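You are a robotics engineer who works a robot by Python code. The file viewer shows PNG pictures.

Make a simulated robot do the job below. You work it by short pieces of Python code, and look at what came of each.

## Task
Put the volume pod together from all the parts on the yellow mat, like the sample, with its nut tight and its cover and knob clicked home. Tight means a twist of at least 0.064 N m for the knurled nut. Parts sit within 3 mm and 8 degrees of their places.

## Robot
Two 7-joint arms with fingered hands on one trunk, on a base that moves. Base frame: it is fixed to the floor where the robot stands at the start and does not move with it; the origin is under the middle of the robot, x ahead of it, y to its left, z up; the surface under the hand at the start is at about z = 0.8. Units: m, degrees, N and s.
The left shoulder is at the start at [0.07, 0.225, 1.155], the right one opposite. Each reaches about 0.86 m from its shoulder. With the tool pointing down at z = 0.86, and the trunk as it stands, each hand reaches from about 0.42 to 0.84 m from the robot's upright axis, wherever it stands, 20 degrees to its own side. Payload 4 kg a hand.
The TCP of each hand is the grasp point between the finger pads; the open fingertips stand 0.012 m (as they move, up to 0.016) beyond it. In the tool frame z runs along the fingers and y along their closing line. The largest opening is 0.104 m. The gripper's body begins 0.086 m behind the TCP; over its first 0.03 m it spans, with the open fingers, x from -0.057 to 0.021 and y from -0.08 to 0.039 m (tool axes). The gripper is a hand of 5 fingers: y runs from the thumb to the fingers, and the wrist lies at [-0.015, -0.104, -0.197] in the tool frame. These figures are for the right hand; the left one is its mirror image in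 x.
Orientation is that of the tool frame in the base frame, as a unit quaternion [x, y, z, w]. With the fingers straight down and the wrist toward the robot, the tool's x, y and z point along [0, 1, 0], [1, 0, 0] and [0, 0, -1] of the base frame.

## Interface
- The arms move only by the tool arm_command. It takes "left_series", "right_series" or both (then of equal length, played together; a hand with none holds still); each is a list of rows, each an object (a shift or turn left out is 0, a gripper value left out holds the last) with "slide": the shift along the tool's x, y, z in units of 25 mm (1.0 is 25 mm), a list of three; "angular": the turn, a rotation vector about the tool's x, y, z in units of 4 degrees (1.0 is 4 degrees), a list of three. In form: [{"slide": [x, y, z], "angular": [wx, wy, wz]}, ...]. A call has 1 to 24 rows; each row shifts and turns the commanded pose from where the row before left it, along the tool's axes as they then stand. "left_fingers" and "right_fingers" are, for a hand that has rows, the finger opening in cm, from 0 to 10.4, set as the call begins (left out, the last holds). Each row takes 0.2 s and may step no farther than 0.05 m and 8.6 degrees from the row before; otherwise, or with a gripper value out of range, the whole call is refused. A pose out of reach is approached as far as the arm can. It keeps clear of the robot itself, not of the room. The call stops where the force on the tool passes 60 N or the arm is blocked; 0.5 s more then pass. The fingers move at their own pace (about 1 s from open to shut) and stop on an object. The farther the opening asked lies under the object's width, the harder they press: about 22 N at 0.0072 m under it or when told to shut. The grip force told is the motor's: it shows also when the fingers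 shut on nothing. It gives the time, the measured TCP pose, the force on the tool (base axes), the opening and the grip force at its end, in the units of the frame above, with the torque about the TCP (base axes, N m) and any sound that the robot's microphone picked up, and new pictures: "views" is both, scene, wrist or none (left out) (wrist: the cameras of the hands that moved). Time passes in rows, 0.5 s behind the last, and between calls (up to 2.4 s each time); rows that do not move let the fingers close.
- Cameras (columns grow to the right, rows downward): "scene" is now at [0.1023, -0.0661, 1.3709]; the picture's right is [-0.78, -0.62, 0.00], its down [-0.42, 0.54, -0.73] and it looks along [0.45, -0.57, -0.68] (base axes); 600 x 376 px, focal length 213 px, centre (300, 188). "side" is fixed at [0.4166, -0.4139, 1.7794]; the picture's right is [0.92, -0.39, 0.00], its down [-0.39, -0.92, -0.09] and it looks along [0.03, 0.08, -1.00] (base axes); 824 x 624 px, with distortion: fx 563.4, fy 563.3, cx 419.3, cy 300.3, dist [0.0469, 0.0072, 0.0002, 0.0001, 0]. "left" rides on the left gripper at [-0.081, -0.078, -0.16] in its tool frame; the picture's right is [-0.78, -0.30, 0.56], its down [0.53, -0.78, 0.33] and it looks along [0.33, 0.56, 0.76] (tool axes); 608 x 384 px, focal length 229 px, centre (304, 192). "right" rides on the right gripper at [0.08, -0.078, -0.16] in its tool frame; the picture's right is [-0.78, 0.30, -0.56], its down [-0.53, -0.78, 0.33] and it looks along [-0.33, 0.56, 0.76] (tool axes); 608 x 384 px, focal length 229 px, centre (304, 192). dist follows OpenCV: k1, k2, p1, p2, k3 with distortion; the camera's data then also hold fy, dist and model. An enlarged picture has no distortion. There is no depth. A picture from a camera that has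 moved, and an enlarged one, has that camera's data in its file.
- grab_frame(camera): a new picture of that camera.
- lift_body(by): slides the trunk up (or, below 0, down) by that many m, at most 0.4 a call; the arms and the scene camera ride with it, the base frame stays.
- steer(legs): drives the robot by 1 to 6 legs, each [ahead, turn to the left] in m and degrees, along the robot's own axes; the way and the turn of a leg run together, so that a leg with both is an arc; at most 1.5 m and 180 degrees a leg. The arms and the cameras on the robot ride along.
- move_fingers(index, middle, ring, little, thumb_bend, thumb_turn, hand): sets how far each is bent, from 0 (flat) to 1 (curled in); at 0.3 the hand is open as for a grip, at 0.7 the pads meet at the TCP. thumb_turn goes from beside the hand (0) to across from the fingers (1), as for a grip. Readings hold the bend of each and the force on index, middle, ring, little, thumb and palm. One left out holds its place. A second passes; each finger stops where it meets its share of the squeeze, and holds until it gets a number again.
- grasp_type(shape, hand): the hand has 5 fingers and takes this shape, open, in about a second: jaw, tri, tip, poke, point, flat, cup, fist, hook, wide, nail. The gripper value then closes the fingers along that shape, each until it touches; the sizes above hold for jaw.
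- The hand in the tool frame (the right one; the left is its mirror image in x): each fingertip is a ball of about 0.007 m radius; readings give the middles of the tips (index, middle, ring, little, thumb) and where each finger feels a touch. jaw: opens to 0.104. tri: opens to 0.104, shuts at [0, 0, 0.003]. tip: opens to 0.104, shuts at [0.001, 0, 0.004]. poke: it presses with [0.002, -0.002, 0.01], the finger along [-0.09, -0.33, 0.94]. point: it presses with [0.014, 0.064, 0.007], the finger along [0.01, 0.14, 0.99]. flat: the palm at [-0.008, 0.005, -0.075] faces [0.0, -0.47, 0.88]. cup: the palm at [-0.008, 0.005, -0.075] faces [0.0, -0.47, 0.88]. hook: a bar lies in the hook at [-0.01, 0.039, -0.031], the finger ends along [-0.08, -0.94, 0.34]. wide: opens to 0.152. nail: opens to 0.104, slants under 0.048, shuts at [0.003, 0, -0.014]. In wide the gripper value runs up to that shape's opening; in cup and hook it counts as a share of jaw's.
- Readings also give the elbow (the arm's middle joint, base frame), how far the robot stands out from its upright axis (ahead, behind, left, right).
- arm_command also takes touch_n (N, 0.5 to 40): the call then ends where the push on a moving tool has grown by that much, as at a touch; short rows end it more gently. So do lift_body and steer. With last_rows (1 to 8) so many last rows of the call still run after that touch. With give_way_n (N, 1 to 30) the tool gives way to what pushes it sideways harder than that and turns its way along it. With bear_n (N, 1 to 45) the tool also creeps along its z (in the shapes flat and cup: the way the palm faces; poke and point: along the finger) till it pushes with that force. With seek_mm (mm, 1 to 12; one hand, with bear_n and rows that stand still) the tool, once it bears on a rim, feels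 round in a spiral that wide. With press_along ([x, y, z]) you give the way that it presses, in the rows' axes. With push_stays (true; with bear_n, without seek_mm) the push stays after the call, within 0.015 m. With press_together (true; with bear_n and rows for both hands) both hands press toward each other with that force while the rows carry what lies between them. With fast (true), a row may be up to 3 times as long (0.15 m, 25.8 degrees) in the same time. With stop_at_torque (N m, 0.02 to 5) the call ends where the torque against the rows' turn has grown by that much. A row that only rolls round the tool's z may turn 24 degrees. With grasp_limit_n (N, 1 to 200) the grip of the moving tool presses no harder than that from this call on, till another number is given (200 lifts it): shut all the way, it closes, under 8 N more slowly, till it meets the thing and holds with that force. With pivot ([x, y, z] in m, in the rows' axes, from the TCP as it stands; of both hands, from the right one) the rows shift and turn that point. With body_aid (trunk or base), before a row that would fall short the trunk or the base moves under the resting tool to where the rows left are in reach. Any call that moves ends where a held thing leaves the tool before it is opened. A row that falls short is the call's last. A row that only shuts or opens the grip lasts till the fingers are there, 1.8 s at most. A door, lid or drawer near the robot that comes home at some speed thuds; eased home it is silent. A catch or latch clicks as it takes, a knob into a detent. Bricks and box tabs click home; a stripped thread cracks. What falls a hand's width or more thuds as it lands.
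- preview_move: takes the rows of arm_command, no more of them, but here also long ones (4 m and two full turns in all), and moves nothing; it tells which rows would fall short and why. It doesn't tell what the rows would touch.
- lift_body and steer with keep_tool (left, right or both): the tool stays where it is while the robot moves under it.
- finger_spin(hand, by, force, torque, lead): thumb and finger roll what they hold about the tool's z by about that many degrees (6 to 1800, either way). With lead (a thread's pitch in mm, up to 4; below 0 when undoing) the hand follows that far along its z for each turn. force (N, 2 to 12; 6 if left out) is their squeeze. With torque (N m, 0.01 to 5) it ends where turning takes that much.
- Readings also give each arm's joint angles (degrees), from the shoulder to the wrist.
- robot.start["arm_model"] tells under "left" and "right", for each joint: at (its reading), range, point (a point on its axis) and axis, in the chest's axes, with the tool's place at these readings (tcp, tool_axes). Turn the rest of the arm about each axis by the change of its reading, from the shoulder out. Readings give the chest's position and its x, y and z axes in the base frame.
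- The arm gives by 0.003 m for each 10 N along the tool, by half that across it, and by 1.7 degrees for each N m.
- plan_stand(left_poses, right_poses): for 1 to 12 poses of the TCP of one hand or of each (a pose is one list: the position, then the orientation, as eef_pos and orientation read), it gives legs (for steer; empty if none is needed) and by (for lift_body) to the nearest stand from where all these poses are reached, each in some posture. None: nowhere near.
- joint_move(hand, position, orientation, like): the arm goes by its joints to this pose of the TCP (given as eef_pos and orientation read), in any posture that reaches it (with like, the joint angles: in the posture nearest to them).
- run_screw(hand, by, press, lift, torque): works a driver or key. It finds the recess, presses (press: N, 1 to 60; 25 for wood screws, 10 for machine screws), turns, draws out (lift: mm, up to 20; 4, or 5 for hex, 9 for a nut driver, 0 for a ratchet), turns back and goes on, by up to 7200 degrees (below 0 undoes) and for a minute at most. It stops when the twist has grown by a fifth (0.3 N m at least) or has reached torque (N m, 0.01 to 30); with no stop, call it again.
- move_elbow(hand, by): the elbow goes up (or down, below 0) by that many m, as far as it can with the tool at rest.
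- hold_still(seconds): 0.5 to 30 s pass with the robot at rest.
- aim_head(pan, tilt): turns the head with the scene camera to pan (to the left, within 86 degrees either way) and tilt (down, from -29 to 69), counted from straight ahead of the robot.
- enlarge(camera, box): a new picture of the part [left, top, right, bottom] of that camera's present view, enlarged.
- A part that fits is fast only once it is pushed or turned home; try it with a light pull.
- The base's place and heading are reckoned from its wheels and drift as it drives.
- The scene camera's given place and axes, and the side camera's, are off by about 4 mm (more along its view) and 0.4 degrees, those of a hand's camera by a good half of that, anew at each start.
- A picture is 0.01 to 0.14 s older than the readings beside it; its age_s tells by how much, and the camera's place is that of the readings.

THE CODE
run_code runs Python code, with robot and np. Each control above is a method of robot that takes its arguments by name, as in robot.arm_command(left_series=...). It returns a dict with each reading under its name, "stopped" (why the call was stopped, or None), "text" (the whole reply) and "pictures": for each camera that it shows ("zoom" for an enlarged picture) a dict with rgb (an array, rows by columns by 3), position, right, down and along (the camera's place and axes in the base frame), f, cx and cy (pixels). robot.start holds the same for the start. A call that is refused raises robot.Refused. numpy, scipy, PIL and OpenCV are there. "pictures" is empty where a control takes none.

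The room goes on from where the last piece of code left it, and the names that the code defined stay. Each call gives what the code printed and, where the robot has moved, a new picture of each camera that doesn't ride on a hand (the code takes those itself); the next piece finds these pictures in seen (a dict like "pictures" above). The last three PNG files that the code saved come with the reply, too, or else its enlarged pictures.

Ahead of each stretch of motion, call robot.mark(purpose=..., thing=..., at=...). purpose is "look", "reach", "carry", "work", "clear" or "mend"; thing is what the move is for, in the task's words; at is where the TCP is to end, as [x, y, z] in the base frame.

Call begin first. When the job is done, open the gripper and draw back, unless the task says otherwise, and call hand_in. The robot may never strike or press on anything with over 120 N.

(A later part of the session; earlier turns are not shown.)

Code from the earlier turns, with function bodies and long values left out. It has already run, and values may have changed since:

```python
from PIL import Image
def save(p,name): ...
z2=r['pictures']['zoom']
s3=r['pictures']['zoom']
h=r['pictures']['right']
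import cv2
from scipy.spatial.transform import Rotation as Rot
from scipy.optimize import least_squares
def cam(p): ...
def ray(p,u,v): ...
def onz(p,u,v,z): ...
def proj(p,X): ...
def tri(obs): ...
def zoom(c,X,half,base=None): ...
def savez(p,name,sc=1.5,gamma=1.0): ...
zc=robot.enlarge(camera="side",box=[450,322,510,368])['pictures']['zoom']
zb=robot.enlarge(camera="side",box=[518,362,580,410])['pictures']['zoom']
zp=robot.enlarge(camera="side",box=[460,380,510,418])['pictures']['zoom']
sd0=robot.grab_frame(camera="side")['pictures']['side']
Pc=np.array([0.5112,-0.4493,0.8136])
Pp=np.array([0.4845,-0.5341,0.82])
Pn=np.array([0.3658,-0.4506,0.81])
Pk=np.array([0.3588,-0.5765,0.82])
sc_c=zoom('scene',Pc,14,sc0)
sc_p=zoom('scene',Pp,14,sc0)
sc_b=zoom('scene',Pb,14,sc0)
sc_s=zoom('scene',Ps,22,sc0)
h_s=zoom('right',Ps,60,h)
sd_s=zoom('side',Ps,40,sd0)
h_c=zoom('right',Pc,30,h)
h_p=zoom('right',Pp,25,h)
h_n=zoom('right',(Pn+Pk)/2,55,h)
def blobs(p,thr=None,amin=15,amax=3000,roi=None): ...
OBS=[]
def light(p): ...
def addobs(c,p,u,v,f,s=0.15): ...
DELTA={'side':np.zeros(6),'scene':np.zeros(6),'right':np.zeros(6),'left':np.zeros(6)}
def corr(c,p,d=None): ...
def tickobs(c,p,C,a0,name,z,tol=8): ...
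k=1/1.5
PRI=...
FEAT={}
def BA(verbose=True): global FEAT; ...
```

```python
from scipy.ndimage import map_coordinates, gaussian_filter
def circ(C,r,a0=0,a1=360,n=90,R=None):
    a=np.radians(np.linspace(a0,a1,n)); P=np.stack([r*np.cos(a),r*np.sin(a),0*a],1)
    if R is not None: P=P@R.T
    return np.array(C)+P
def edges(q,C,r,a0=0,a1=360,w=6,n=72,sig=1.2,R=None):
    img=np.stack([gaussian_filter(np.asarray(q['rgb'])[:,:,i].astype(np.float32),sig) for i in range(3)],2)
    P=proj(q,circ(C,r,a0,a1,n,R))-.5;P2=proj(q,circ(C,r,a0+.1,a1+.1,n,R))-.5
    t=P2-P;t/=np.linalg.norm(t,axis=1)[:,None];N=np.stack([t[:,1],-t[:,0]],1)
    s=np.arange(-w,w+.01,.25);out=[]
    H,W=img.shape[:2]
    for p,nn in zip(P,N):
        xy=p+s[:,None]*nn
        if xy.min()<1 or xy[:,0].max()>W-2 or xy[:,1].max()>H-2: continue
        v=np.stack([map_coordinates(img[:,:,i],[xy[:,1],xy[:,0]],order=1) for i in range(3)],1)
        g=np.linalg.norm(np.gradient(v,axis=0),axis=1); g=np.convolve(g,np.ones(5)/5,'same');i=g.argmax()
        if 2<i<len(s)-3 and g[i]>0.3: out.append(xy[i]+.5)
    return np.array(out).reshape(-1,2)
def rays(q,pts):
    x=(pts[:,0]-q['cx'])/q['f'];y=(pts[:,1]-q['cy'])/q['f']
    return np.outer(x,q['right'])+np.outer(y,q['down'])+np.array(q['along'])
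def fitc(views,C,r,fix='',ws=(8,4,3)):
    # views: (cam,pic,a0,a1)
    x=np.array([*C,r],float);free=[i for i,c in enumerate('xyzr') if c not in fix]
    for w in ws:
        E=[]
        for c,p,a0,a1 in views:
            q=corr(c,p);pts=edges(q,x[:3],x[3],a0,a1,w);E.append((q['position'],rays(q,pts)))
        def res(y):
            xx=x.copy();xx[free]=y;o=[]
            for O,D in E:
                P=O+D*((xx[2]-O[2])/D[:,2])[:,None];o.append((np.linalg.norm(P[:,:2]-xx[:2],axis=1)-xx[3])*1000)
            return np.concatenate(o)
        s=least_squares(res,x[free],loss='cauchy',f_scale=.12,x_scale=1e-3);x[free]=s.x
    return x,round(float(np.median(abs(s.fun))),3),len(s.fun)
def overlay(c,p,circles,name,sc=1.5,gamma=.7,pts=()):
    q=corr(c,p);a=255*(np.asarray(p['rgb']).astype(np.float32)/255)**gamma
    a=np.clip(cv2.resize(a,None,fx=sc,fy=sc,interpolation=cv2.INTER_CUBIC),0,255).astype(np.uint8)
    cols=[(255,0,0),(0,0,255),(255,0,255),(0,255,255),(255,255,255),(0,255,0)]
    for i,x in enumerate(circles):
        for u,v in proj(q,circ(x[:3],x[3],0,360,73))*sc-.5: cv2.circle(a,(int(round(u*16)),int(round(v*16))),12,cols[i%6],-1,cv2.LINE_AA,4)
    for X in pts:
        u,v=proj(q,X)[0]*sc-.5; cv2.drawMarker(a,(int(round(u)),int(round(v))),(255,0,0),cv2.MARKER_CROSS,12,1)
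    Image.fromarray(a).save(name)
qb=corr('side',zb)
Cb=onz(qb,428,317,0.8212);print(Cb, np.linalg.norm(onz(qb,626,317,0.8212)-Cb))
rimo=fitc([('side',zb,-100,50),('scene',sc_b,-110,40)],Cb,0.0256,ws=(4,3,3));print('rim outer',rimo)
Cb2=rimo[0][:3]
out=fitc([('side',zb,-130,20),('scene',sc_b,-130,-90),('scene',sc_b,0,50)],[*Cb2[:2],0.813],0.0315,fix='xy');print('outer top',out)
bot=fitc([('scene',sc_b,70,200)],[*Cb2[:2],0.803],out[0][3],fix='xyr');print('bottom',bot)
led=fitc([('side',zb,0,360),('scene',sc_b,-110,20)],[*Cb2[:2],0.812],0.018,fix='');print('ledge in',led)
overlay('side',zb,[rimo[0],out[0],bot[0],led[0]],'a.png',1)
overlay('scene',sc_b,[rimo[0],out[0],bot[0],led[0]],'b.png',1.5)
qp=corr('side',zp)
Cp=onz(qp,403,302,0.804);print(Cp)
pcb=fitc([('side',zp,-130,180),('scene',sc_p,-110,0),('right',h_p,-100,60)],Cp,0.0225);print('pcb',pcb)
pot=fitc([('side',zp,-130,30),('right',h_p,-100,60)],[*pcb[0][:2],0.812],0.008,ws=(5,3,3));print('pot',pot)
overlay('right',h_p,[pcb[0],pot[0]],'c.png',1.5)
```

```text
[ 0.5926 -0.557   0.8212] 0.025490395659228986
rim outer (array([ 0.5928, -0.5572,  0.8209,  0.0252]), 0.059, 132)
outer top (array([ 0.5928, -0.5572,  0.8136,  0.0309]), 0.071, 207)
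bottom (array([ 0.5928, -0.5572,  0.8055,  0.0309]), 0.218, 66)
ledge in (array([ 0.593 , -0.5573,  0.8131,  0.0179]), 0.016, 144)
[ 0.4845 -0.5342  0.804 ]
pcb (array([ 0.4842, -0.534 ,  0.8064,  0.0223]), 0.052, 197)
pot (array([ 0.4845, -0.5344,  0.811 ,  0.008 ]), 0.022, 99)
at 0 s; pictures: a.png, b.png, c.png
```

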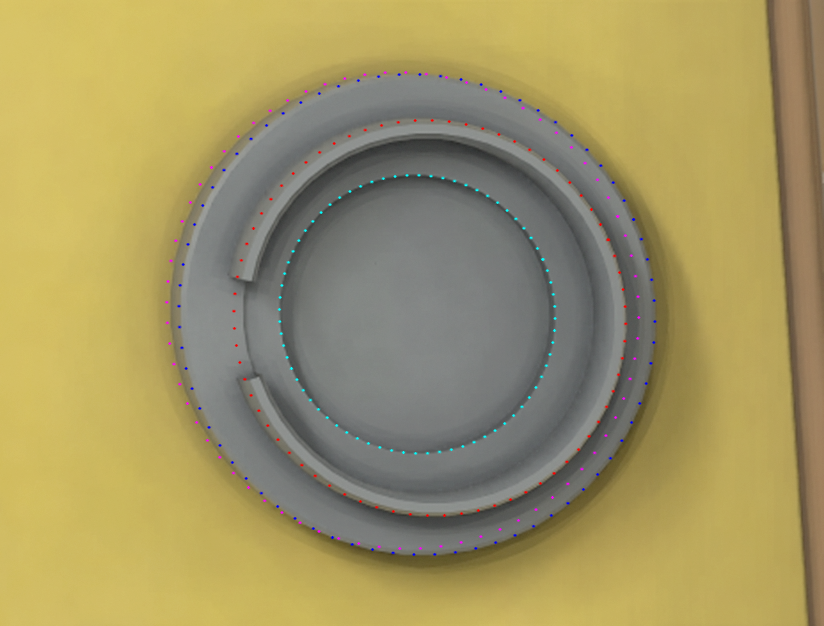

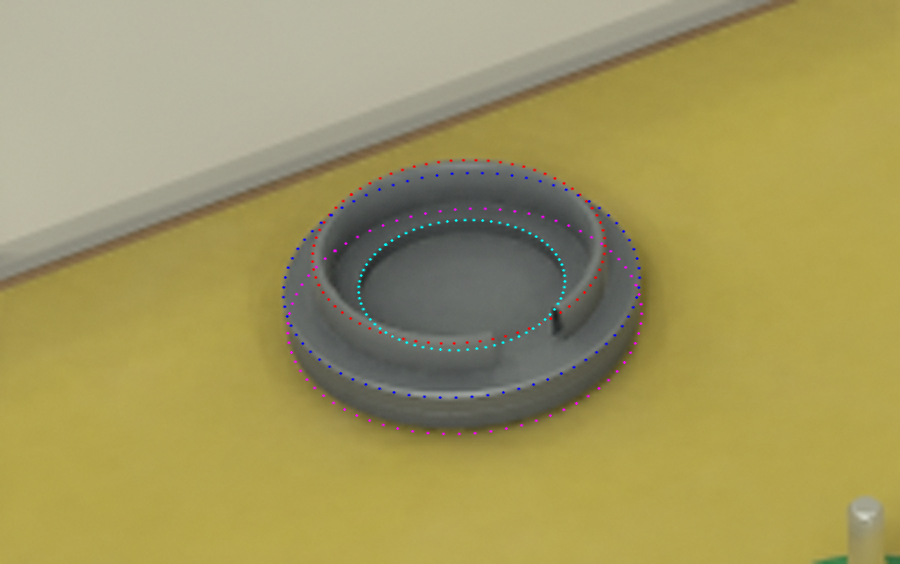

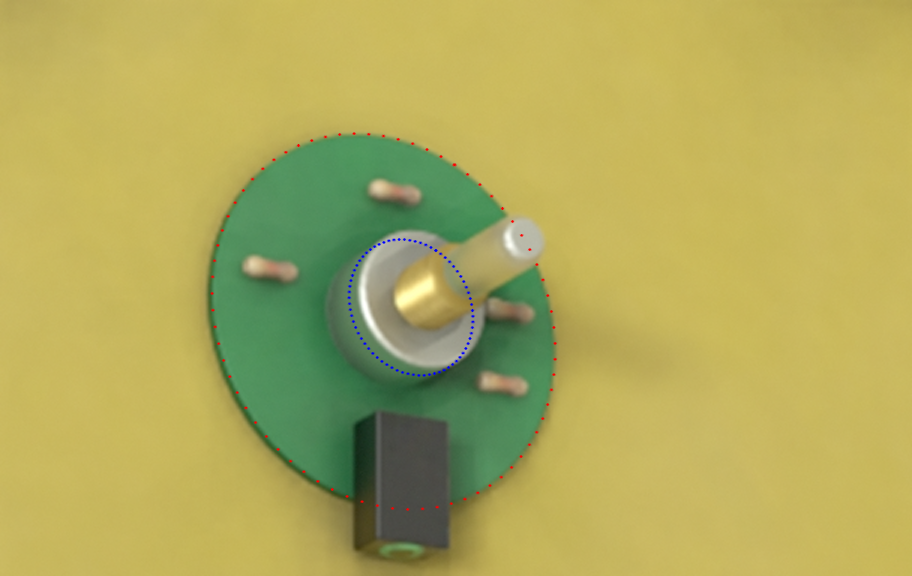

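```python
w1=robot.enlarge(camera="side",box=[500,260,824,500])['pictures']['zoom'];savez(w1,'a.png',1)
w2=robot.enlarge(camera="scene",box=[190,60,400,230])['pictures']['zoom'];savez(w2,'b.png',1.5)
w3=robot.enlarge(camera="right",box=[200,50,420,250])['pictures']['zoom'];savez(w3,'c.png',1.5)
```

```text
at 0 s; pictures: a.png, b.png, c.png
```

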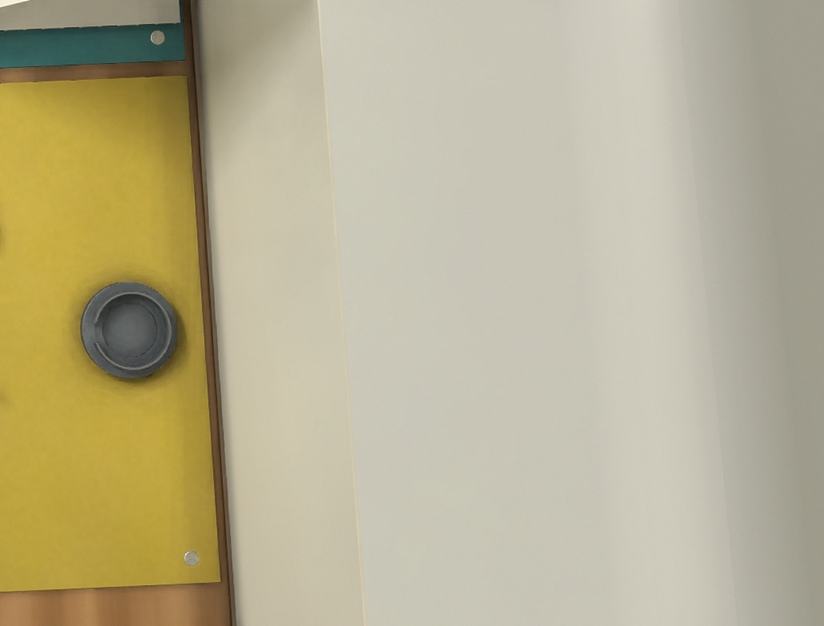

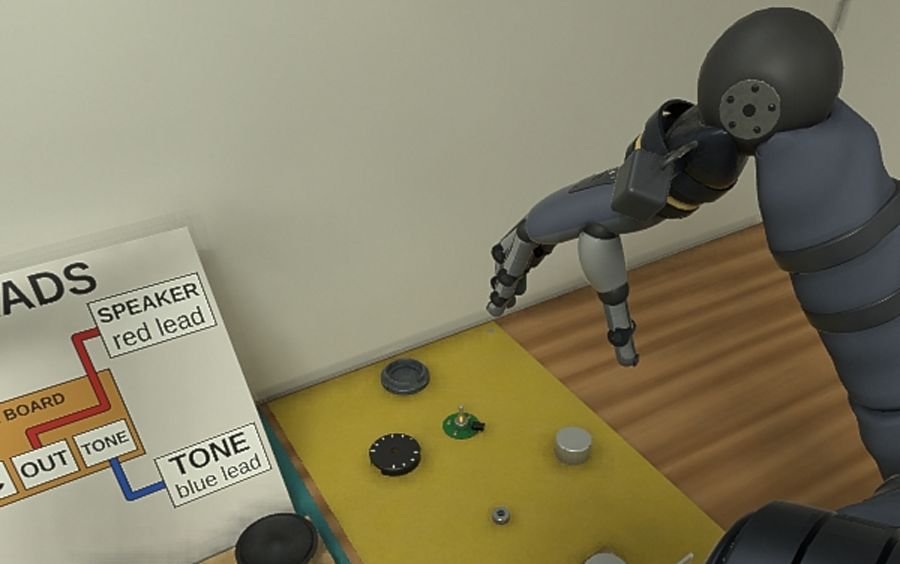

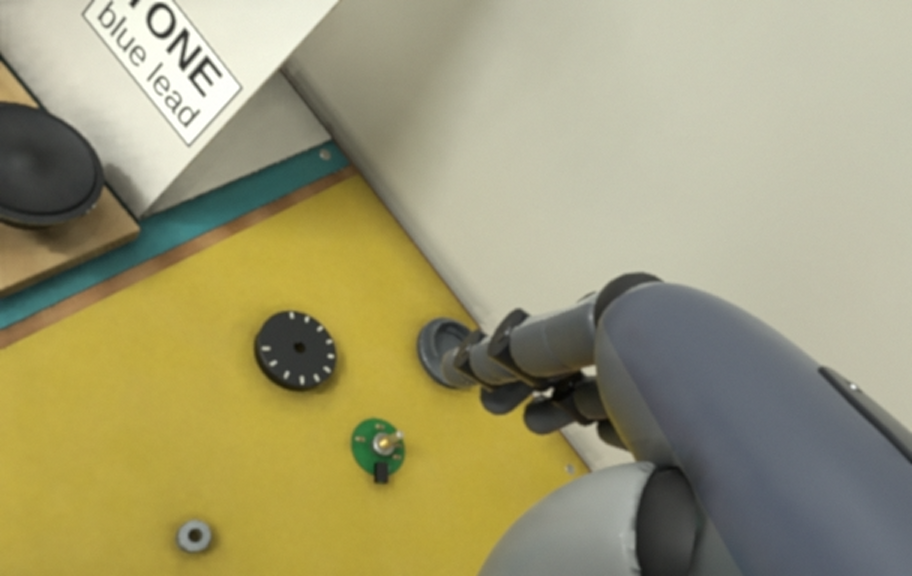

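```python
q=corr('side',w1)
e1=onz(q,197,0,0.802);e2=onz(q,236,620,0.802);m1=onz(q,187,76,0.8048);m2=onz(q,220,582,0.8048)
d=(e1-e2)[:2];d/=np.linalg.norm(d);nW=np.array([d[1],-d[0]]);print('edge',e1,e2,'normal',nW,np.degrees(np.arctan2(nW[1],nW[0])))
CB=np.array([0.5929,-0.5572]);print('base to table edge',(e1[:2]-CB)@nW,'mat',(m1[:2]-CB)@nW,(m2[:2]-CB)@nW, m1,m2)
w4=robot.enlarge(camera="scene",box=[380,0,520,190])['pictures']['zoom'];savez(w4,'a.png',1.5)
w5=robot.enlarge(camera="scene",box=[225,150,275,195])['pictures']['zoom'];savez(w5,'b.png',1.5)
w6=robot.enlarge(camera="side",box=[540,200,680,310])['pictures']['zoom']
a=np.asarray(w6['rgb']).astype(float);Image.fromarray(np.clip((a-110)*2.5,0,255).astype(np.uint8)).save('c.png')
# sign top corner
print(tri([(corr('side',sd0),591,241),(corr('scene',w2),187/1.5,227/1.5)]))
```

```text
edge [ 0.7263 -0.3776  0.802 ] [ 0.5819 -0.7549  0.802 ] normal [ 0.9339 -0.3574] -20.94357655225624
base to table edge 0.06041137280482939 mat 0.049817443285557636 0.05085434885003948 [ 0.6982 -0.4214  0.8048] [ 0.5819 -0.7282  0.8048]
(array([ 0.6705, -0.3728,  1.0673]), [np.float64(0.83), np.float64(0.83)])
at 0 s; pictures: a.png, b.png, c.png
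```

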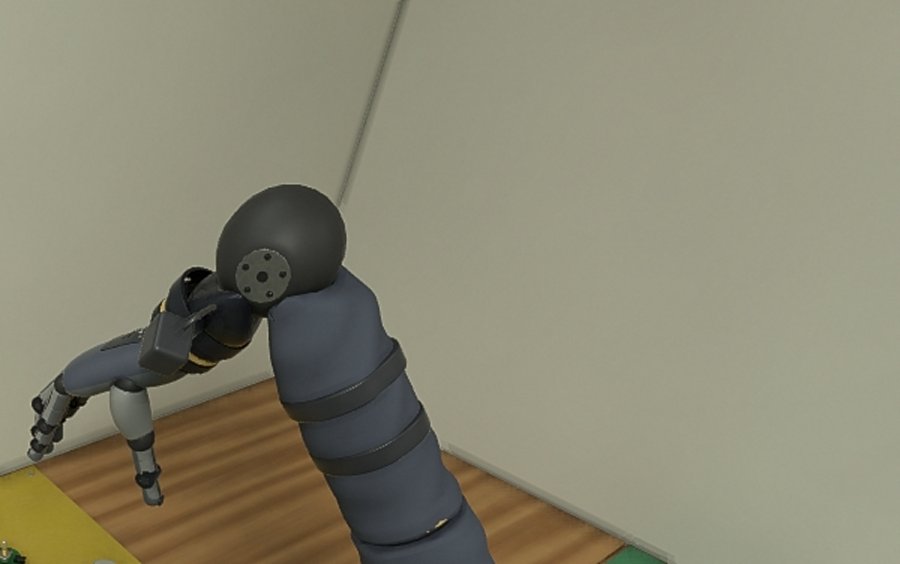

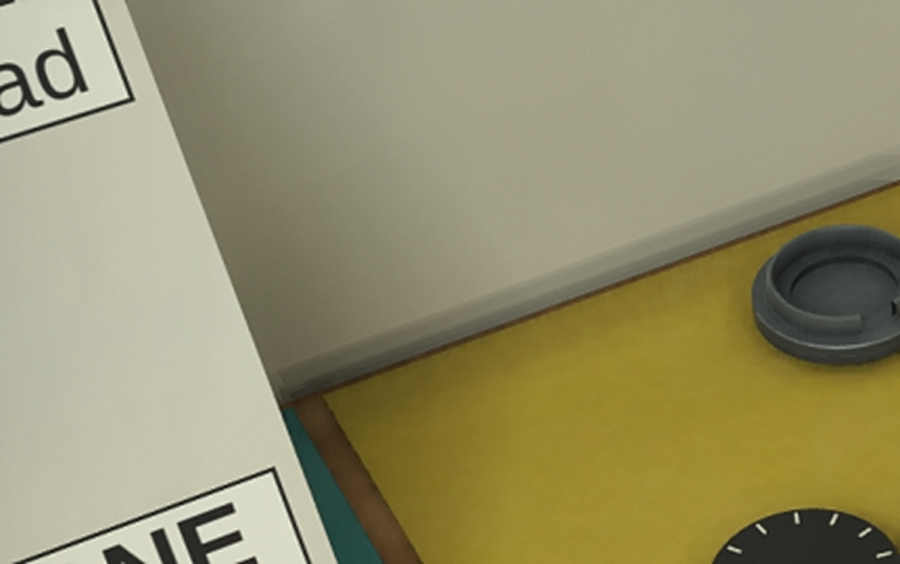

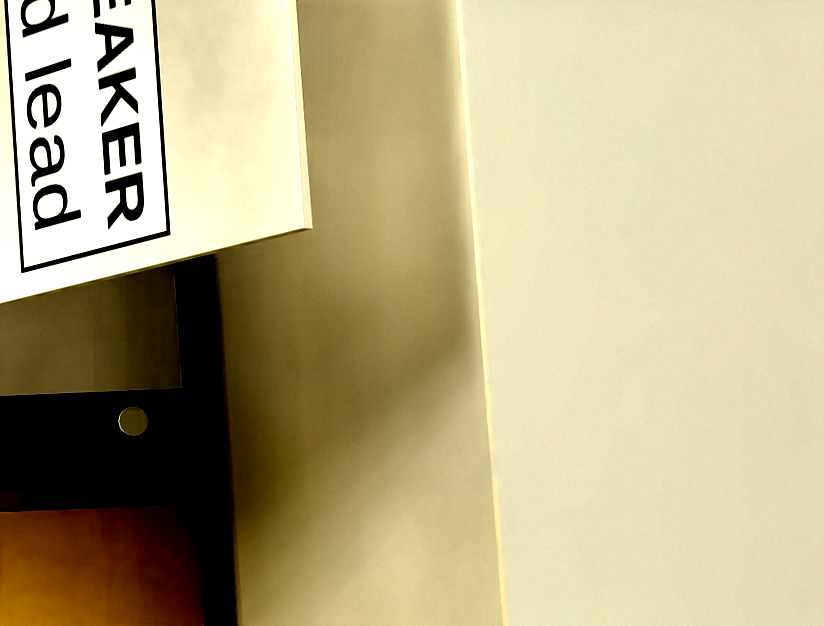

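```python
ST=dict(robot.start)
def upd(r):
    global ST
    ST.update({k:v for k,v in r.items() if k not in('pictures',)}); return r
def pose(hand='right'): return np.array(ST[hand+'_eef_pos'],float),Rot.from_quat(ST[hand+'_orientation'])
def Rh(hd):
    a=np.radians(hd);y=np.array([np.cos(a),np.sin(a),0]);z=np.array([0,0,-1.]);return Rot.from_matrix(np.stack([np.cross(y,z),y,z],1))
def heading(R): y=R.as_matrix()[:,1];return np.degrees(np.arctan2(y[1],y[0]))
def rows_from(poses,start=None):
    p,R=start or pose();rows=[]
    for P,Q in poses:
        rows.append({'slide':(R.inv().apply(np.array(P)-p)/0.025).tolist(),'angular':(np.degrees((R.inv()*Q).as_rotvec())/4).tolist()});p,R=np.array(P),Q
    return rows
def path(P,Q=None,via=(),n=None,v=0.03,w=6.0,start=None,ease=True):
    # Bezier curve through control points 'via', rotation slerped; eased at both ends
    p,R=start or pose();Q=R if Q is None else Q
    C=[p]+[np.array(x,float) for x in via]+[np.array(P,float)]
    def bz(t):
        c=list(C)
        while len(c)>1: c=[(1-t)*a+t*b for a,b in zip(c[:-1],c[1:])]
        return c[0]
    T=np.linspace(0,1,201);B=np.array([bz(t) for t in T]);S=np.r_[0,np.cumsum(np.linalg.norm(np.diff(B,axis=0),axis=1))]
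    rv=(R.inv()*Q).as_rotvec();ang=np.degrees(np.linalg.norm(rv))
    if n is None: n=int(max(2,np.ceil(S[-1]/v),np.ceil(ang/w)))
    u=np.arange(1,n+1)/n
    if ease: u=0.45*u+0.55*(3*u*u-2*u**3)
    out=[]
    for s in u:
        t=np.interp(s*S[-1],S,T) if S[-1]>1e-9 else s
        out.append((bz(t),R*Rot.from_rotvec(rv*s)))
    return out
def show(r,hand='right'):
    p,R=pose(hand);z=R.as_matrix()[:,2]
    print('t',r.get('time'),'stopped',r.get('stopped'),'| pos',p,'hd %.2f'%heading(R),'z-axis',z)
    print('  F',r.get(hand+'_force'),'M',r.get(hand+'_moment'),'w',r.get(hand+'_gripper_width'),'grip',r.get(hand+'_finger_force'),'ff',r.get(hand+'_finger forces'))
    print('  tips',r.get(hand+'_fingertips'))
    skip=('left_','right_eef','right_orientation','right_force:','right_moment','right_gripper_width','right_finger_force','right_finger forces','right_fingertips','time','stands out','chest axes','head pan','trunk travel')
    print('  '+' | '.join(l for l in r['text'].split('\n') if not l.startswith(skip)))
def arm(poses=None,rows=None,**kw):
    rows=rows if rows is not None else rows_from(poses)
    r=upd(robot.arm_command(right_series=rows,**kw));show(r);return r
STILL={'slide':[0,0,0],'angular':[0,0,0]}
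ZT=0.8048
pre=np.array([CB[0]-0.02,CB[1]+0.007,0.895])
pp=path(pre,Rh(-70),via=[[0.47,-0.53,1.02]])
print(len(pp));print(robot.preview_move(right_series=rows_from(pp+[([*CB,0.82],Rh(-70)),([*CB,0.87],Rh(-70)),([0.43,-0.39,0.87],Rh(-70)),([0.43,-0.39,0.82],Rh(-70))]))['text'])
for hd in (-30,-60,-90):
    print(robot.plan_stand(left_poses=[[0.43,-0.39,0.825,*Rh(hd).as_quat()]])['text'])
```

```text
12
every row is in reach
right fingertips at the last pose, as now bent (base frame): [[0.454, -0.441, 0.818], [0.439, -0.448, 0.817], [0.423, -0.454, 0.821], [0.408, -0.457, 0.84], [0.409, -0.333, 0.819]]
legs: [[0.0, -90.0], [0.15, 0.0], [0.0, 90.0]]
by: 0.0
legs: [[0.0, -90.0], [0.15, 0.0], [0.0, 90.0]]
by: 0.0
legs: [[0.0, -63.4], [0.1677, 0.0], [0.0, 63.4]]
by: 0.0
at 0 s; pictures: scene, side
```

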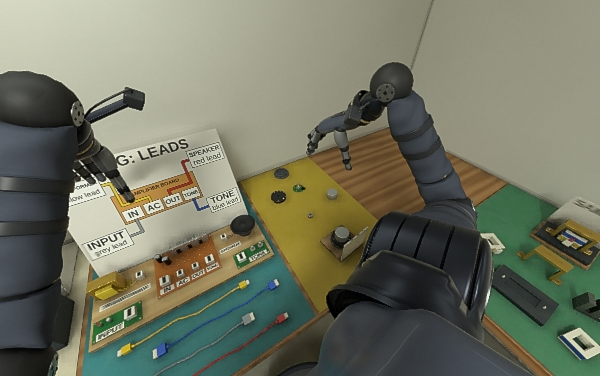

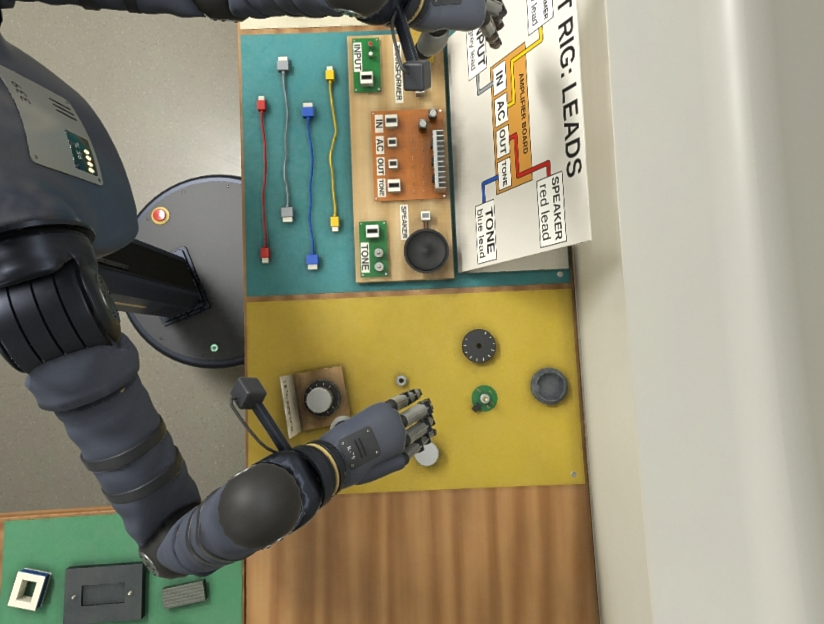

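```python
robot.mark(purpose="reach",thing="base of the volume pod",at=[float(CB[0]),float(CB[1]),0.82])
r=upd(robot.grasp_type(shape="tri",hand="right"));show(r)
pp=path(pre,Rh(-70),via=[[0.47,-0.53,1.02]])
r=arm(pp,right_fingers=7.8,views="wrist")
h1=r['pictures']['right'];savez(h1,'a.png',1.5)
```

```text
t 0.9 stopped None | pos [ 0.3319 -0.4736  1.0437] hd 0.00 z-axis [ 0.  0. -1.]
  F [-1.1, -0.6, -0.1] M [-0.06, -0.01, 0.0] w 0.102 grip 0.0 ff [0.0, 0.0, 0.1, 0.1, 0.0, 0.1]
  tips [[0.0088, 0.0583, 0.0031], [-0.0089, 0.0587, 0.004], [-0.0251, -0.0079, -0.0498], [-0.0358, -0.0089, -0.0557], [0.0003, -0.0588, 0.0019]]
  right_shape: tri | right_bend: [0.31, 0.3, 0.92, 0.92, 0.3, 0.97] | right_joint angles: [-17.2, 58.3, 63.5, 127.8, 78.6, -104.7, 9.0] | right_elbow: [0.0323, -0.5135, 1.0004] | robot x, y, heading: [-0.0003, -0.0005, 0.1] | chest position: [-0.0003, -0.0021, 1.1559]
t 4.0 stopped None | pos [ 0.5714 -0.5515  0.8942] hd -69.85 z-axis [ 0.0007 -0.0039 -1.    ]
  F [-0.6, 0.3, 0.0] M [-0.04, -0.03, -0.03] w 0.0775 grip 0.1 ff [0.1, 0.1, 0.1, 0.1, 0.1, 0.0]
  tips [[0.0084, 0.0465, 0.004], [-0.0092, 0.0461, 0.0042], [-0.0248, -0.0077, -0.0563], [-0.0354, -0.0086, -0.0628], [0.0, -0.0475, 0.0028]]
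  right_shape: tri | right_bend: [0.4, 0.4, 0.95, 0.96, 0.41, 0.99] | right_joint angles: [-58.9, 126.1, 27.5, 81.4, 73.4, -59.9, 102.7] | right_elbow: [0.2528, -0.487, 1.2431] | right joints allow a turn about the tool's z of: [40.0, -60.0] | robot x, y, heading: [-0.0003, -0.0005, 0.1] | chest position: [-0.0007, -0.0021, 1.1556]
at 4 s; pictures: scene, side, a.png
```

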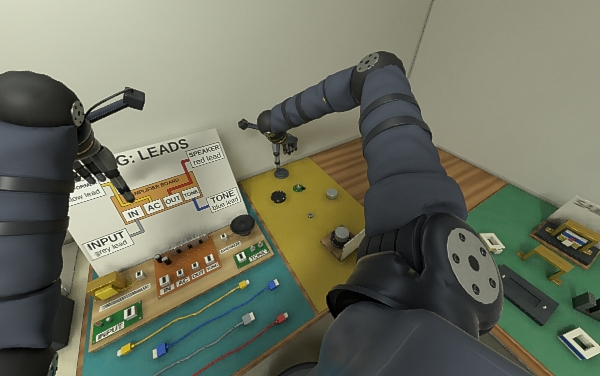

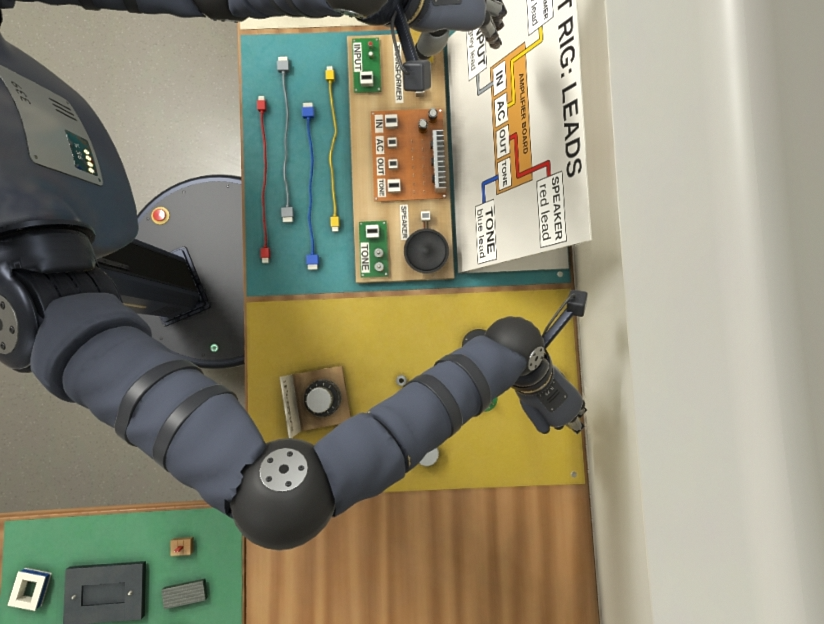

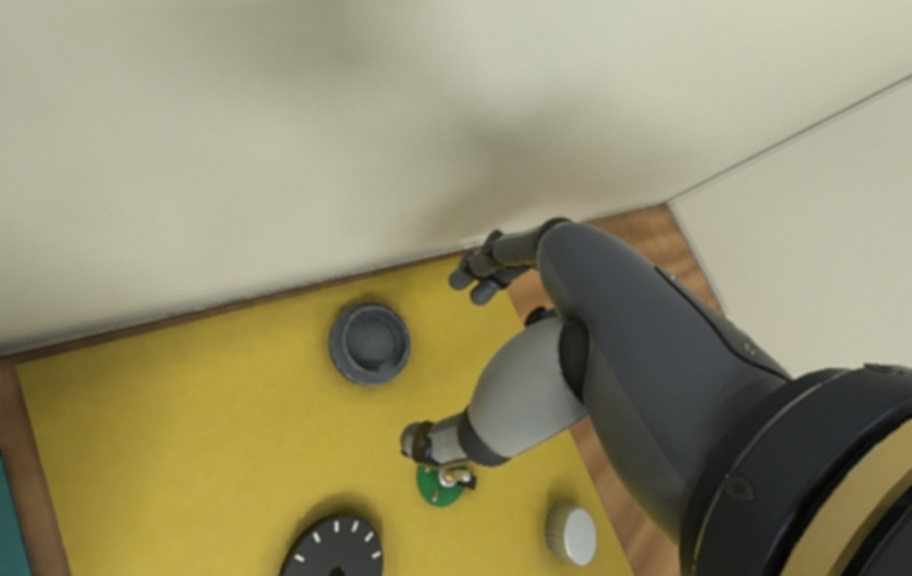

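```python
h1b=zoom('right',[*CB,0.815],42,h1);h1c=zoom('right',[0.515,-0.463,0.816],45,h1);h1p=zoom('right',[0.484,-0.534,0.82],32,h1)
overlay('right',h1b,[rimo[0],out[0],led[0]],'a.png',pts=[FEAT['r1'],FEAT['r2']])
overlay('right',h1c,[],'b.png',pts=[FEAT['cov%d'%i] for i in range(11)])
overlay('right',h1p,[pcb[0]],'c.png',pts=[FEAT[n] for n in('shaft','j1','j2','j3','j4')])
```

```text
at 4 s; pictures: a.png, b.png, c.png
```

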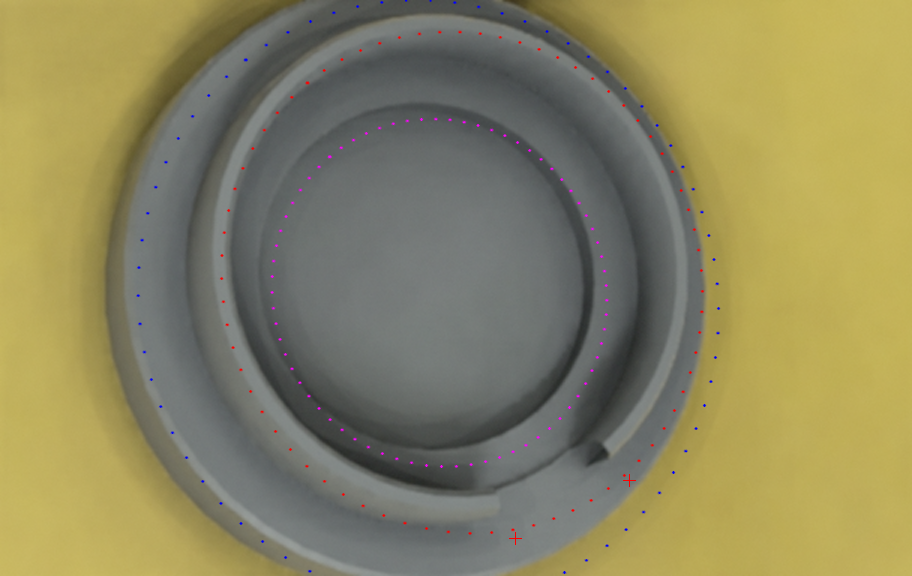

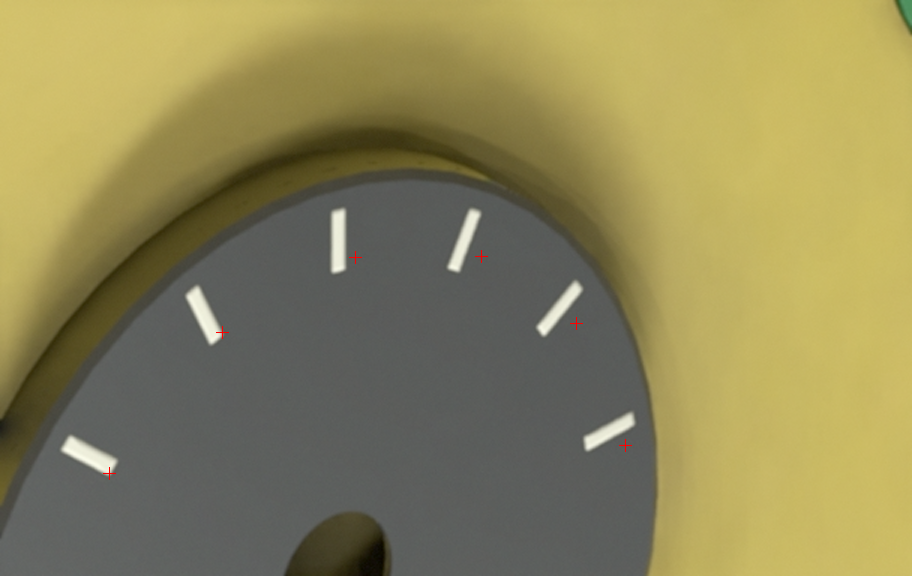

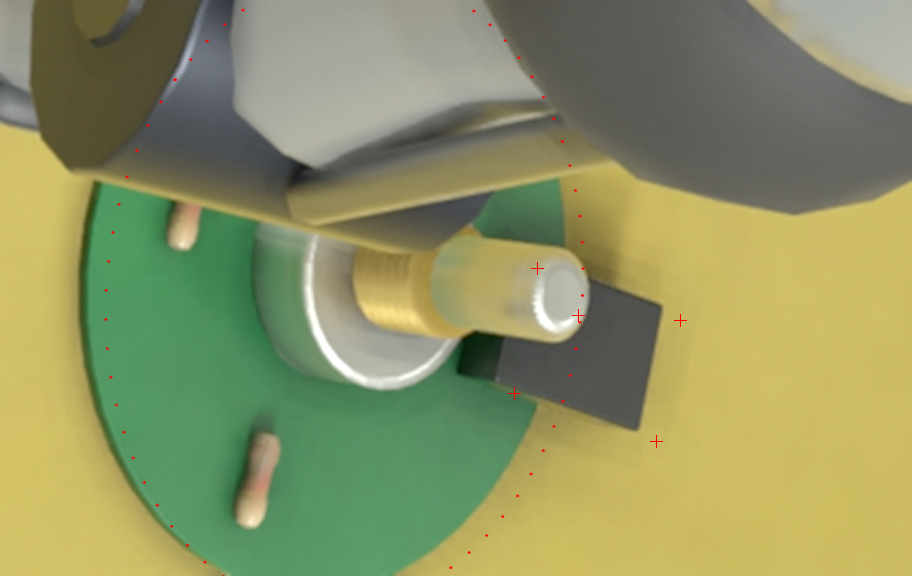

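```python
def BA(verbose=True,showf=None,pn=(.00015,.03)):
    global FEAT,VIEWD
    names=sorted({o[4] for o in OBS}); names=[n for n in names if sum(o[4]==n for o in OBS)>1]
    cams=['side','scene','right']
    ob=[o for o in OBS if o[4] in names]
    X0=[tri([(corr(o[0],o[1]),o[2],o[3]) for o in ob if o[4]==n])[0] for n in names]
    idx={n:i for i,n in enumerate(names)}
    key=lambda o:(o[0],)+tuple(np.round(o[1]['position'],4))
    vk=sorted({key(o) for o in ob});nv=len(vk)
    loc=[]
    for o in ob:
        q=corr(o[0],o[1],np.zeros(6)); R=np.stack([q['right'],q['down'],q['along']],1); oo,d=ray(q,o[2],o[3]); dl=R.T@d
        loc.append((cams.index(o[0]),R,oo,dl[:2]/dl[2],idx[o[4]],o[5],vk.index(key(o))))
    ci,Rs,Os,uv,fi,sg,vi=[np.array([l[j] for l in loc]) for j in range(7)]
    n0=18+6*nv;pv=np.array([pn[0]]*3+[np.radians(pn[1])]*3)
    def res(x,raw=False):
        D=x[:18].reshape(3,6);V=x[18:n0].reshape(-1,6);X=x[n0:].reshape(-1,3)
        DD=D[ci]+V[vi]
        dR=Rot.from_rotvec(DD[:,3:]).as_matrix()
        L=np.einsum('nji,nj->ni',Rs,X[fi]-Os)-DD[:,:3]
        L=np.einsum('nji,nj->ni',dR,L)
        e=(L[:,:2]-uv*L[:,2:])*1000
        if raw: return e
        return np.concatenate([(e/sg[:,None]).ravel(),(D/np.array([PRI[c] for c in cams])).ravel(),(V/pv).ravel()])
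    x0=np.concatenate([np.array([DELTA[c] for c in cams]).ravel(),np.zeros(6*nv),np.array(X0).ravel()])
    s=least_squares(res,x0,x_scale=1e-3,loss='soft_l1',f_scale=2.5)
    for i,c in enumerate(cams): DELTA[c]=s.x[6*i:6*i+6]
    FEAT={n:s.x[n0+3*i:n0+3+3*i] for n,i in idx.items()}
    VIEWD={k_:s.x[18+6*i:24+6*i] for i,k_ in enumerate(vk)}
    cov=np.linalg.inv(s.jac.T@s.jac);sd=np.sqrt(np.diag(cov))
    e=res(s.x,True)
    if verbose:
        for c in cams: print(c,DELTA[c][:3]*1000,np.degrees(DELTA[c][3:]))
        for k_,v in VIEWD.items(): print('  ',k_[0],np.array(k_[1:]),np.round(v[:3]*1000,2),np.round(np.degrees(v[3:]),3))
        for n,i in idx.items():
            if showf is None or n in showf: print(n,FEAT[n],'sd',np.round(sd[n0+3*i:n0+3+3*i]*1000,1),'res',np.round(np.linalg.norm(e[fi==i],axis=1),2))
for (u,v),n in zip([(89.5,455),(204,315.5),(338.5,241),(464,240.5),(559.5,308.5),(609,431.5)],['cov10','cov9','cov8','cov7','cov6','cov5']):
    addobs('right',h1c,u*k,v*k,n,.1)
addobs('right',h1p,562*k,298*k,'shaft',.2);addobs('right',h1p,497*k,381*k,'j1',.3);addobs('right',h1p,662*k,307*k,'j3',.3);addobs('right',h1p,638*k,430*k,'j4',.3)
addobs('right',h1b,499*k,512*k,'r1',.3);addobs('right',h1b,612*k,456*k,'r2',.3)
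BA(showf=['cov0','cov5','cov10','shaft','nut','knob','r1','r2','j1','j3','sA'])
h1k=zoom('right',FEAT['knob'],40,h1);overlay('right',h1k,[],'a.png',pts=[FEAT['knob']])
h1w=robot.enlarge(camera='right',box=[380,90,520,190])['pictures']['zoom'];savez(h1w,'b.png')
```

```text
side [-8.8824  0.3302  5.6146] [-0.5659 -0.1817 -0.3148]
scene [-3.6583 -3.5548 -1.5332] [-0.9821  0.7904 -1.0113]
right [-1.1386 -6.4903  3.948 ] [-2.3562 -0.7048 -1.846 ]
   right [ 0.2533 -0.3926  1.2039] [-0.19  0.09  0.23] [-0.036 -0.029  0.07 ]
   right [ 0.6194 -0.4494  1.0554] [ 0.17 -0.12 -0.22] [ 0.023  0.018 -0.109]
   scene [ 0.1023 -0.0661  1.3709] [-0.01 -0.01 -0.  ] [-0.006  0.005 -0.006]
   side [ 0.4166 -0.4139  1.7794] [-0.01  0.    0.  ] [-0.005 -0.002 -0.003]
cov0 [ 0.4839 -0.4321  0.8039] sd [1.2 1.4 3.3] res [0.09 0.08 0.09]
cov10 [ 0.5234 -0.4372  0.7944] sd [1.4 1.4 3.4] res [4.4  2.99 1.06 0.58]
cov5 [ 0.4971 -0.4747  0.8042] sd [1.1 1.3 3.4] res [ 0.4   0.06  0.2  15.29]
j1 [ 0.4592 -0.538   0.8013] sd [0.9 1.1 3.7] res [0.28 0.44 0.9  2.99]
j3 [ 0.4497 -0.5522  0.8018] sd [0.8 1.  3.7] res [0.36 0.38 0.8  2.62]
knob [ 0.3477 -0.5805  0.8201] sd [0.9 1.1 3.8] res [0.5  0.64 0.8 ]
nut [ 0.354  -0.4537  0.8054] sd [1.2 1.5 3.3] res [0.09 0.19 0.16]
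r1 [ 0.5656 -0.5483  0.7928] sd [1.1 1.1 3.5] res [2.1  7.04 0.74]
r2 [ 0.5613 -0.5612  0.7948] sd [1.  1.1 3.4] res [2.68 5.67 0.73]
sA [ 0.2424 -0.4154  0.8298] sd [1.4 1.8 3.1] res [0.05 0.05 0.07]
shaft [ 0.4743 -0.5367  0.8249] sd [0.8 1.  3.5] res [1.12 0.17 0.66 1.44]
at 4 s; pictures: a.png, b.png
```

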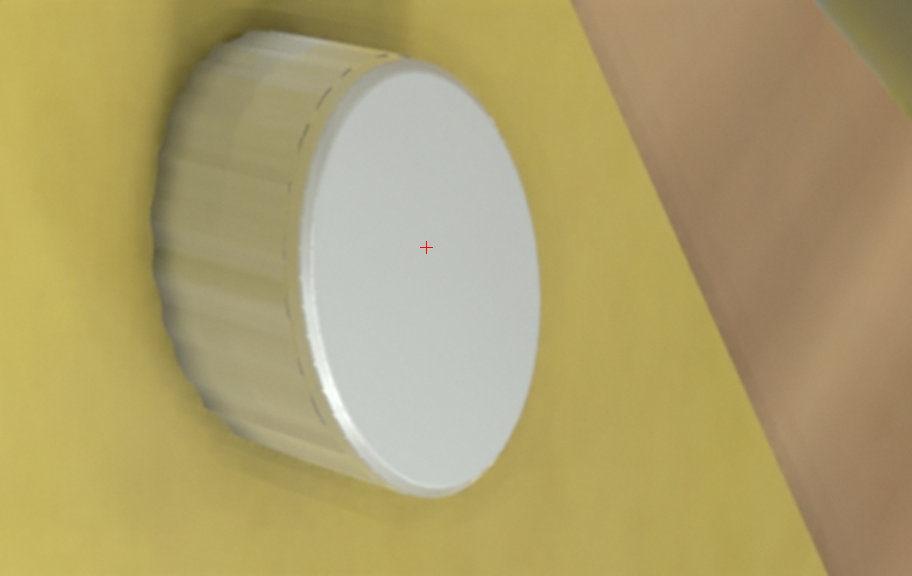

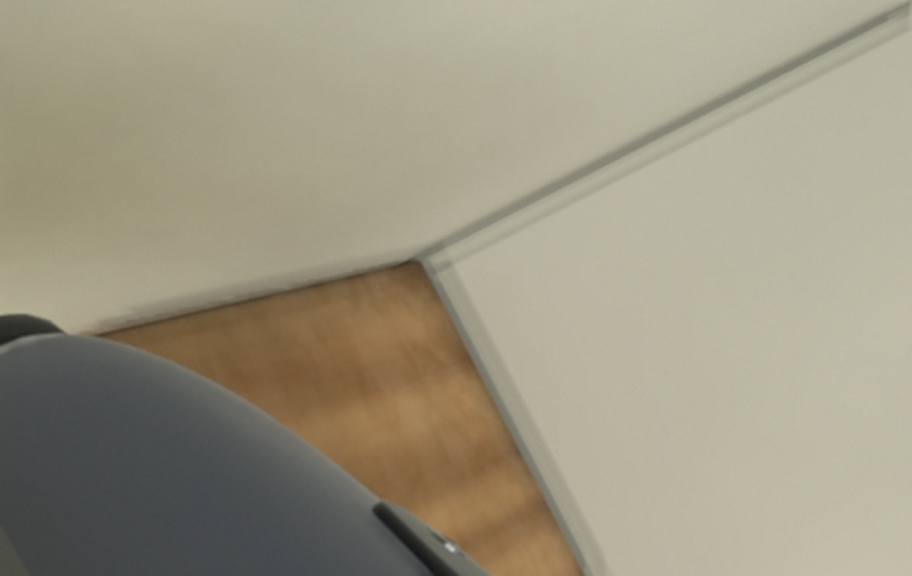

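```python
del OBS[-12:]
for c in DELTA: DELTA[c]=np.zeros(6)
BA(False)
q=corr('right',h1c)
for (u,v) in [(89.5,455),(204,315.5),(338.5,241),(464,240.5),(559.5,308.5),(609,431.5)]:
    d={n:np.linalg.norm(proj(q,FEAT[n])[0]-np.array([u,v])*k) for n in FEAT if n.startswith('cov')};n=min(d,key=d.get);print(n,round(d[n],1))
    addobs('right',h1c,u*k,v*k,n,.1)
q=corr('right',h1p)
for n in('shaft','j1','j2','j3','j4'): print(n,proj(q,FEAT[n])[0]*1.5)
addobs('right',h1p,562*k,298*k,'shaft',.2);addobs('right',h1p,497*k,381*k,'j1',.3);addobs('right',h1p,662*k,307*k,'j3',.3);addobs('right',h1p,638*k,430*k,'j4',.3)
addobs('right',h1b,499*k,512*k,'r1',.3);addobs('right',h1b,612*k,456*k,'r2',.3)
addobs('right',h1k,421*k,281*k,'knob',.5)
BA(showf=['cov0','cov5','cov10','shaft','nut','knob','r1','r2','j1','j3','sA'])
```

```text
cov9 18.0
cov8 17.0
cov7 15.8
cov6 15.7
cov5 14.9
cov4 14.6
shaft [578.1695 315.4832]
j1 [514.4503 393.8084]
j2 [537.8204 268.4163]
j3 [680.2366 320.1658]
j4 [656.3185 441.9184]
side [-2.2752  1.2481  0.0883] [-0.0935  0.1434 -0.1194]
scene [-0.9489 -1.6308 -3.076 ] [-0.0105 -0.1366  0.4582]
right [ 0.0843 -0.1298  2.8624] [-0.0757  0.1468 -0.2156]
   right [ 0.2533 -0.3926  1.2039] [ 0. -0.  0.] [-0.012  0.007  0.014]
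   right [ 0.6194 -0.4494  1.0554] [-0.  0.  0.] [ 0.01  -0.004 -0.018]
   scene [ 0.1023 -0.0661  1.3709] [-0. -0. -0.] [-0.    -0.001  0.004]
   side [ 0.4166 -0.4139  1.7794] [-0.01  0.    0.  ] [-0.001  0.001 -0.001]
cov0 [ 0.4969 -0.4309  0.8154] sd [0.8 0.9 2.1] res [0.01 0.02 0.02]
cov10 [ 0.5311 -0.4342  0.8154] sd [0.8 0.9 2.1] res [0.01 0.02 0.01]
cov5 [ 0.51   -0.4736  0.8156] sd [0.7 0.8 2.1] res [0.03 0.03 0.02 0.01]
j1 [ 0.4717 -0.5365  0.8117] sd [0.6 0.7 2.2] res [0.24 0.29 0.2  0.15]
j3 [ 0.4621 -0.5504  0.8118] sd [0.6 0.6 2.2] res [0.12 0.27 0.15 0.18]
knob [ 0.3596 -0.5776  0.826 ] sd [0.5 0.7 2.3] res [0.9  0.23 0.37 1.1 ]
nut [ 0.3673 -0.4519  0.8116] sd [0.7 0.9 2.2] res [0.08 0.09 0.11]
r1 [ 0.5735 -0.544   0.8199] sd [0.7 0.8 2.3] res [0.45 0.13 0.43]
r2 [ 0.5692 -0.5566  0.82  ] sd [0.7 0.7 2.3] res [0.44 0.35 0.36]
sA [ 0.2553 -0.4134  0.8321] sd [0.8 1.1 2.1] res [0.07 0.01 0.06]
shaft [ 0.4856 -0.5351  0.8363] sd [0.6 0.7 2.1] res [0.04 0.17 0.05 0.06]
at 4 s; pictures: none, as the robot has not moved
```

```python
C0=np.array([0.5945,-0.5587])
led=fitc([('side',zb,0,360),('scene',sc_b,-110,20),('right',h1b,-200,-20)],[*C0,0.812],0.018);print('ledge',led)
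rimo=fitc([('side',zb,-100,50),('scene',sc_b,-110,40),('right',h1b,-160,-20)],[*led[0][:2],0.82],0.0252,ws=(5,3,3));print('rim',rimo)
out=fitc([('side',zb,-130,20),('scene',sc_b,-130,-90),('scene',sc_b,0,50),('right',h1b,-150,-50)],[*led[0][:2],0.8125],0.031,ws=(5,3,3));print('outer top',out)
bot=fitc([('right',h1b,30,120)],[*led[0][:2],0.805],out[0][3],fix='xyr');print('bottom',bot)
pcb=fitc([('side',zp,-130,180),('scene',sc_p,-110,0),('right',h_p,-100,60),('right',h1p,20,170)],[0.4856,-0.5351,0.806],0.0223);print('pcb',pcb)
overlay('right',h1b,[rimo[0],out[0],led[0],bot[0]],'a.png')
q=corr('side',w1);e1=onz(q,197,0,0.801)
sdn=seen['side'];zz=robot.enlarge(camera='side',box=[480,280,620,450])['pictures']['zoom'];savez(zz,'b.png',1)
q=corr('side',sdn)
for nm,(u,v,z) in {'finger':(586,412,0.925),'camera':(588,300,1.055)}.items():
    X=onz(q,u,v,z);print(nm,X,'to wall',(e1[:2]-X[:2])@nW)
p,R=pose();print('shift toward wall',(led[0][:2]-p[:2])@nW)
```

```text
ledge (array([ 0.5947, -0.5587,  0.8126,  0.0179]), 0.033, 216)
rim (array([ 0.5947, -0.5587,  0.8203,  0.0251]), 0.065, 212)
outer top (array([ 0.5947, -0.5588,  0.8129,  0.0309]), 0.064, 271)
bottom (array([ 0.5947, -0.5587,  0.8063,  0.0309]), 0.035, 67)
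pcb (array([ 0.4858, -0.5353,  0.806 ,  0.0223]), 0.046, 248)
finger [ 0.6078 -0.5978  0.925 ] to wall 0.034491180796452185
camera [ 0.6401 -0.4419  1.055 ] to wall 0.05998177112502408
shift toward wall 0.02430770700389568
at 4 s; pictures: a.png, b.png
```

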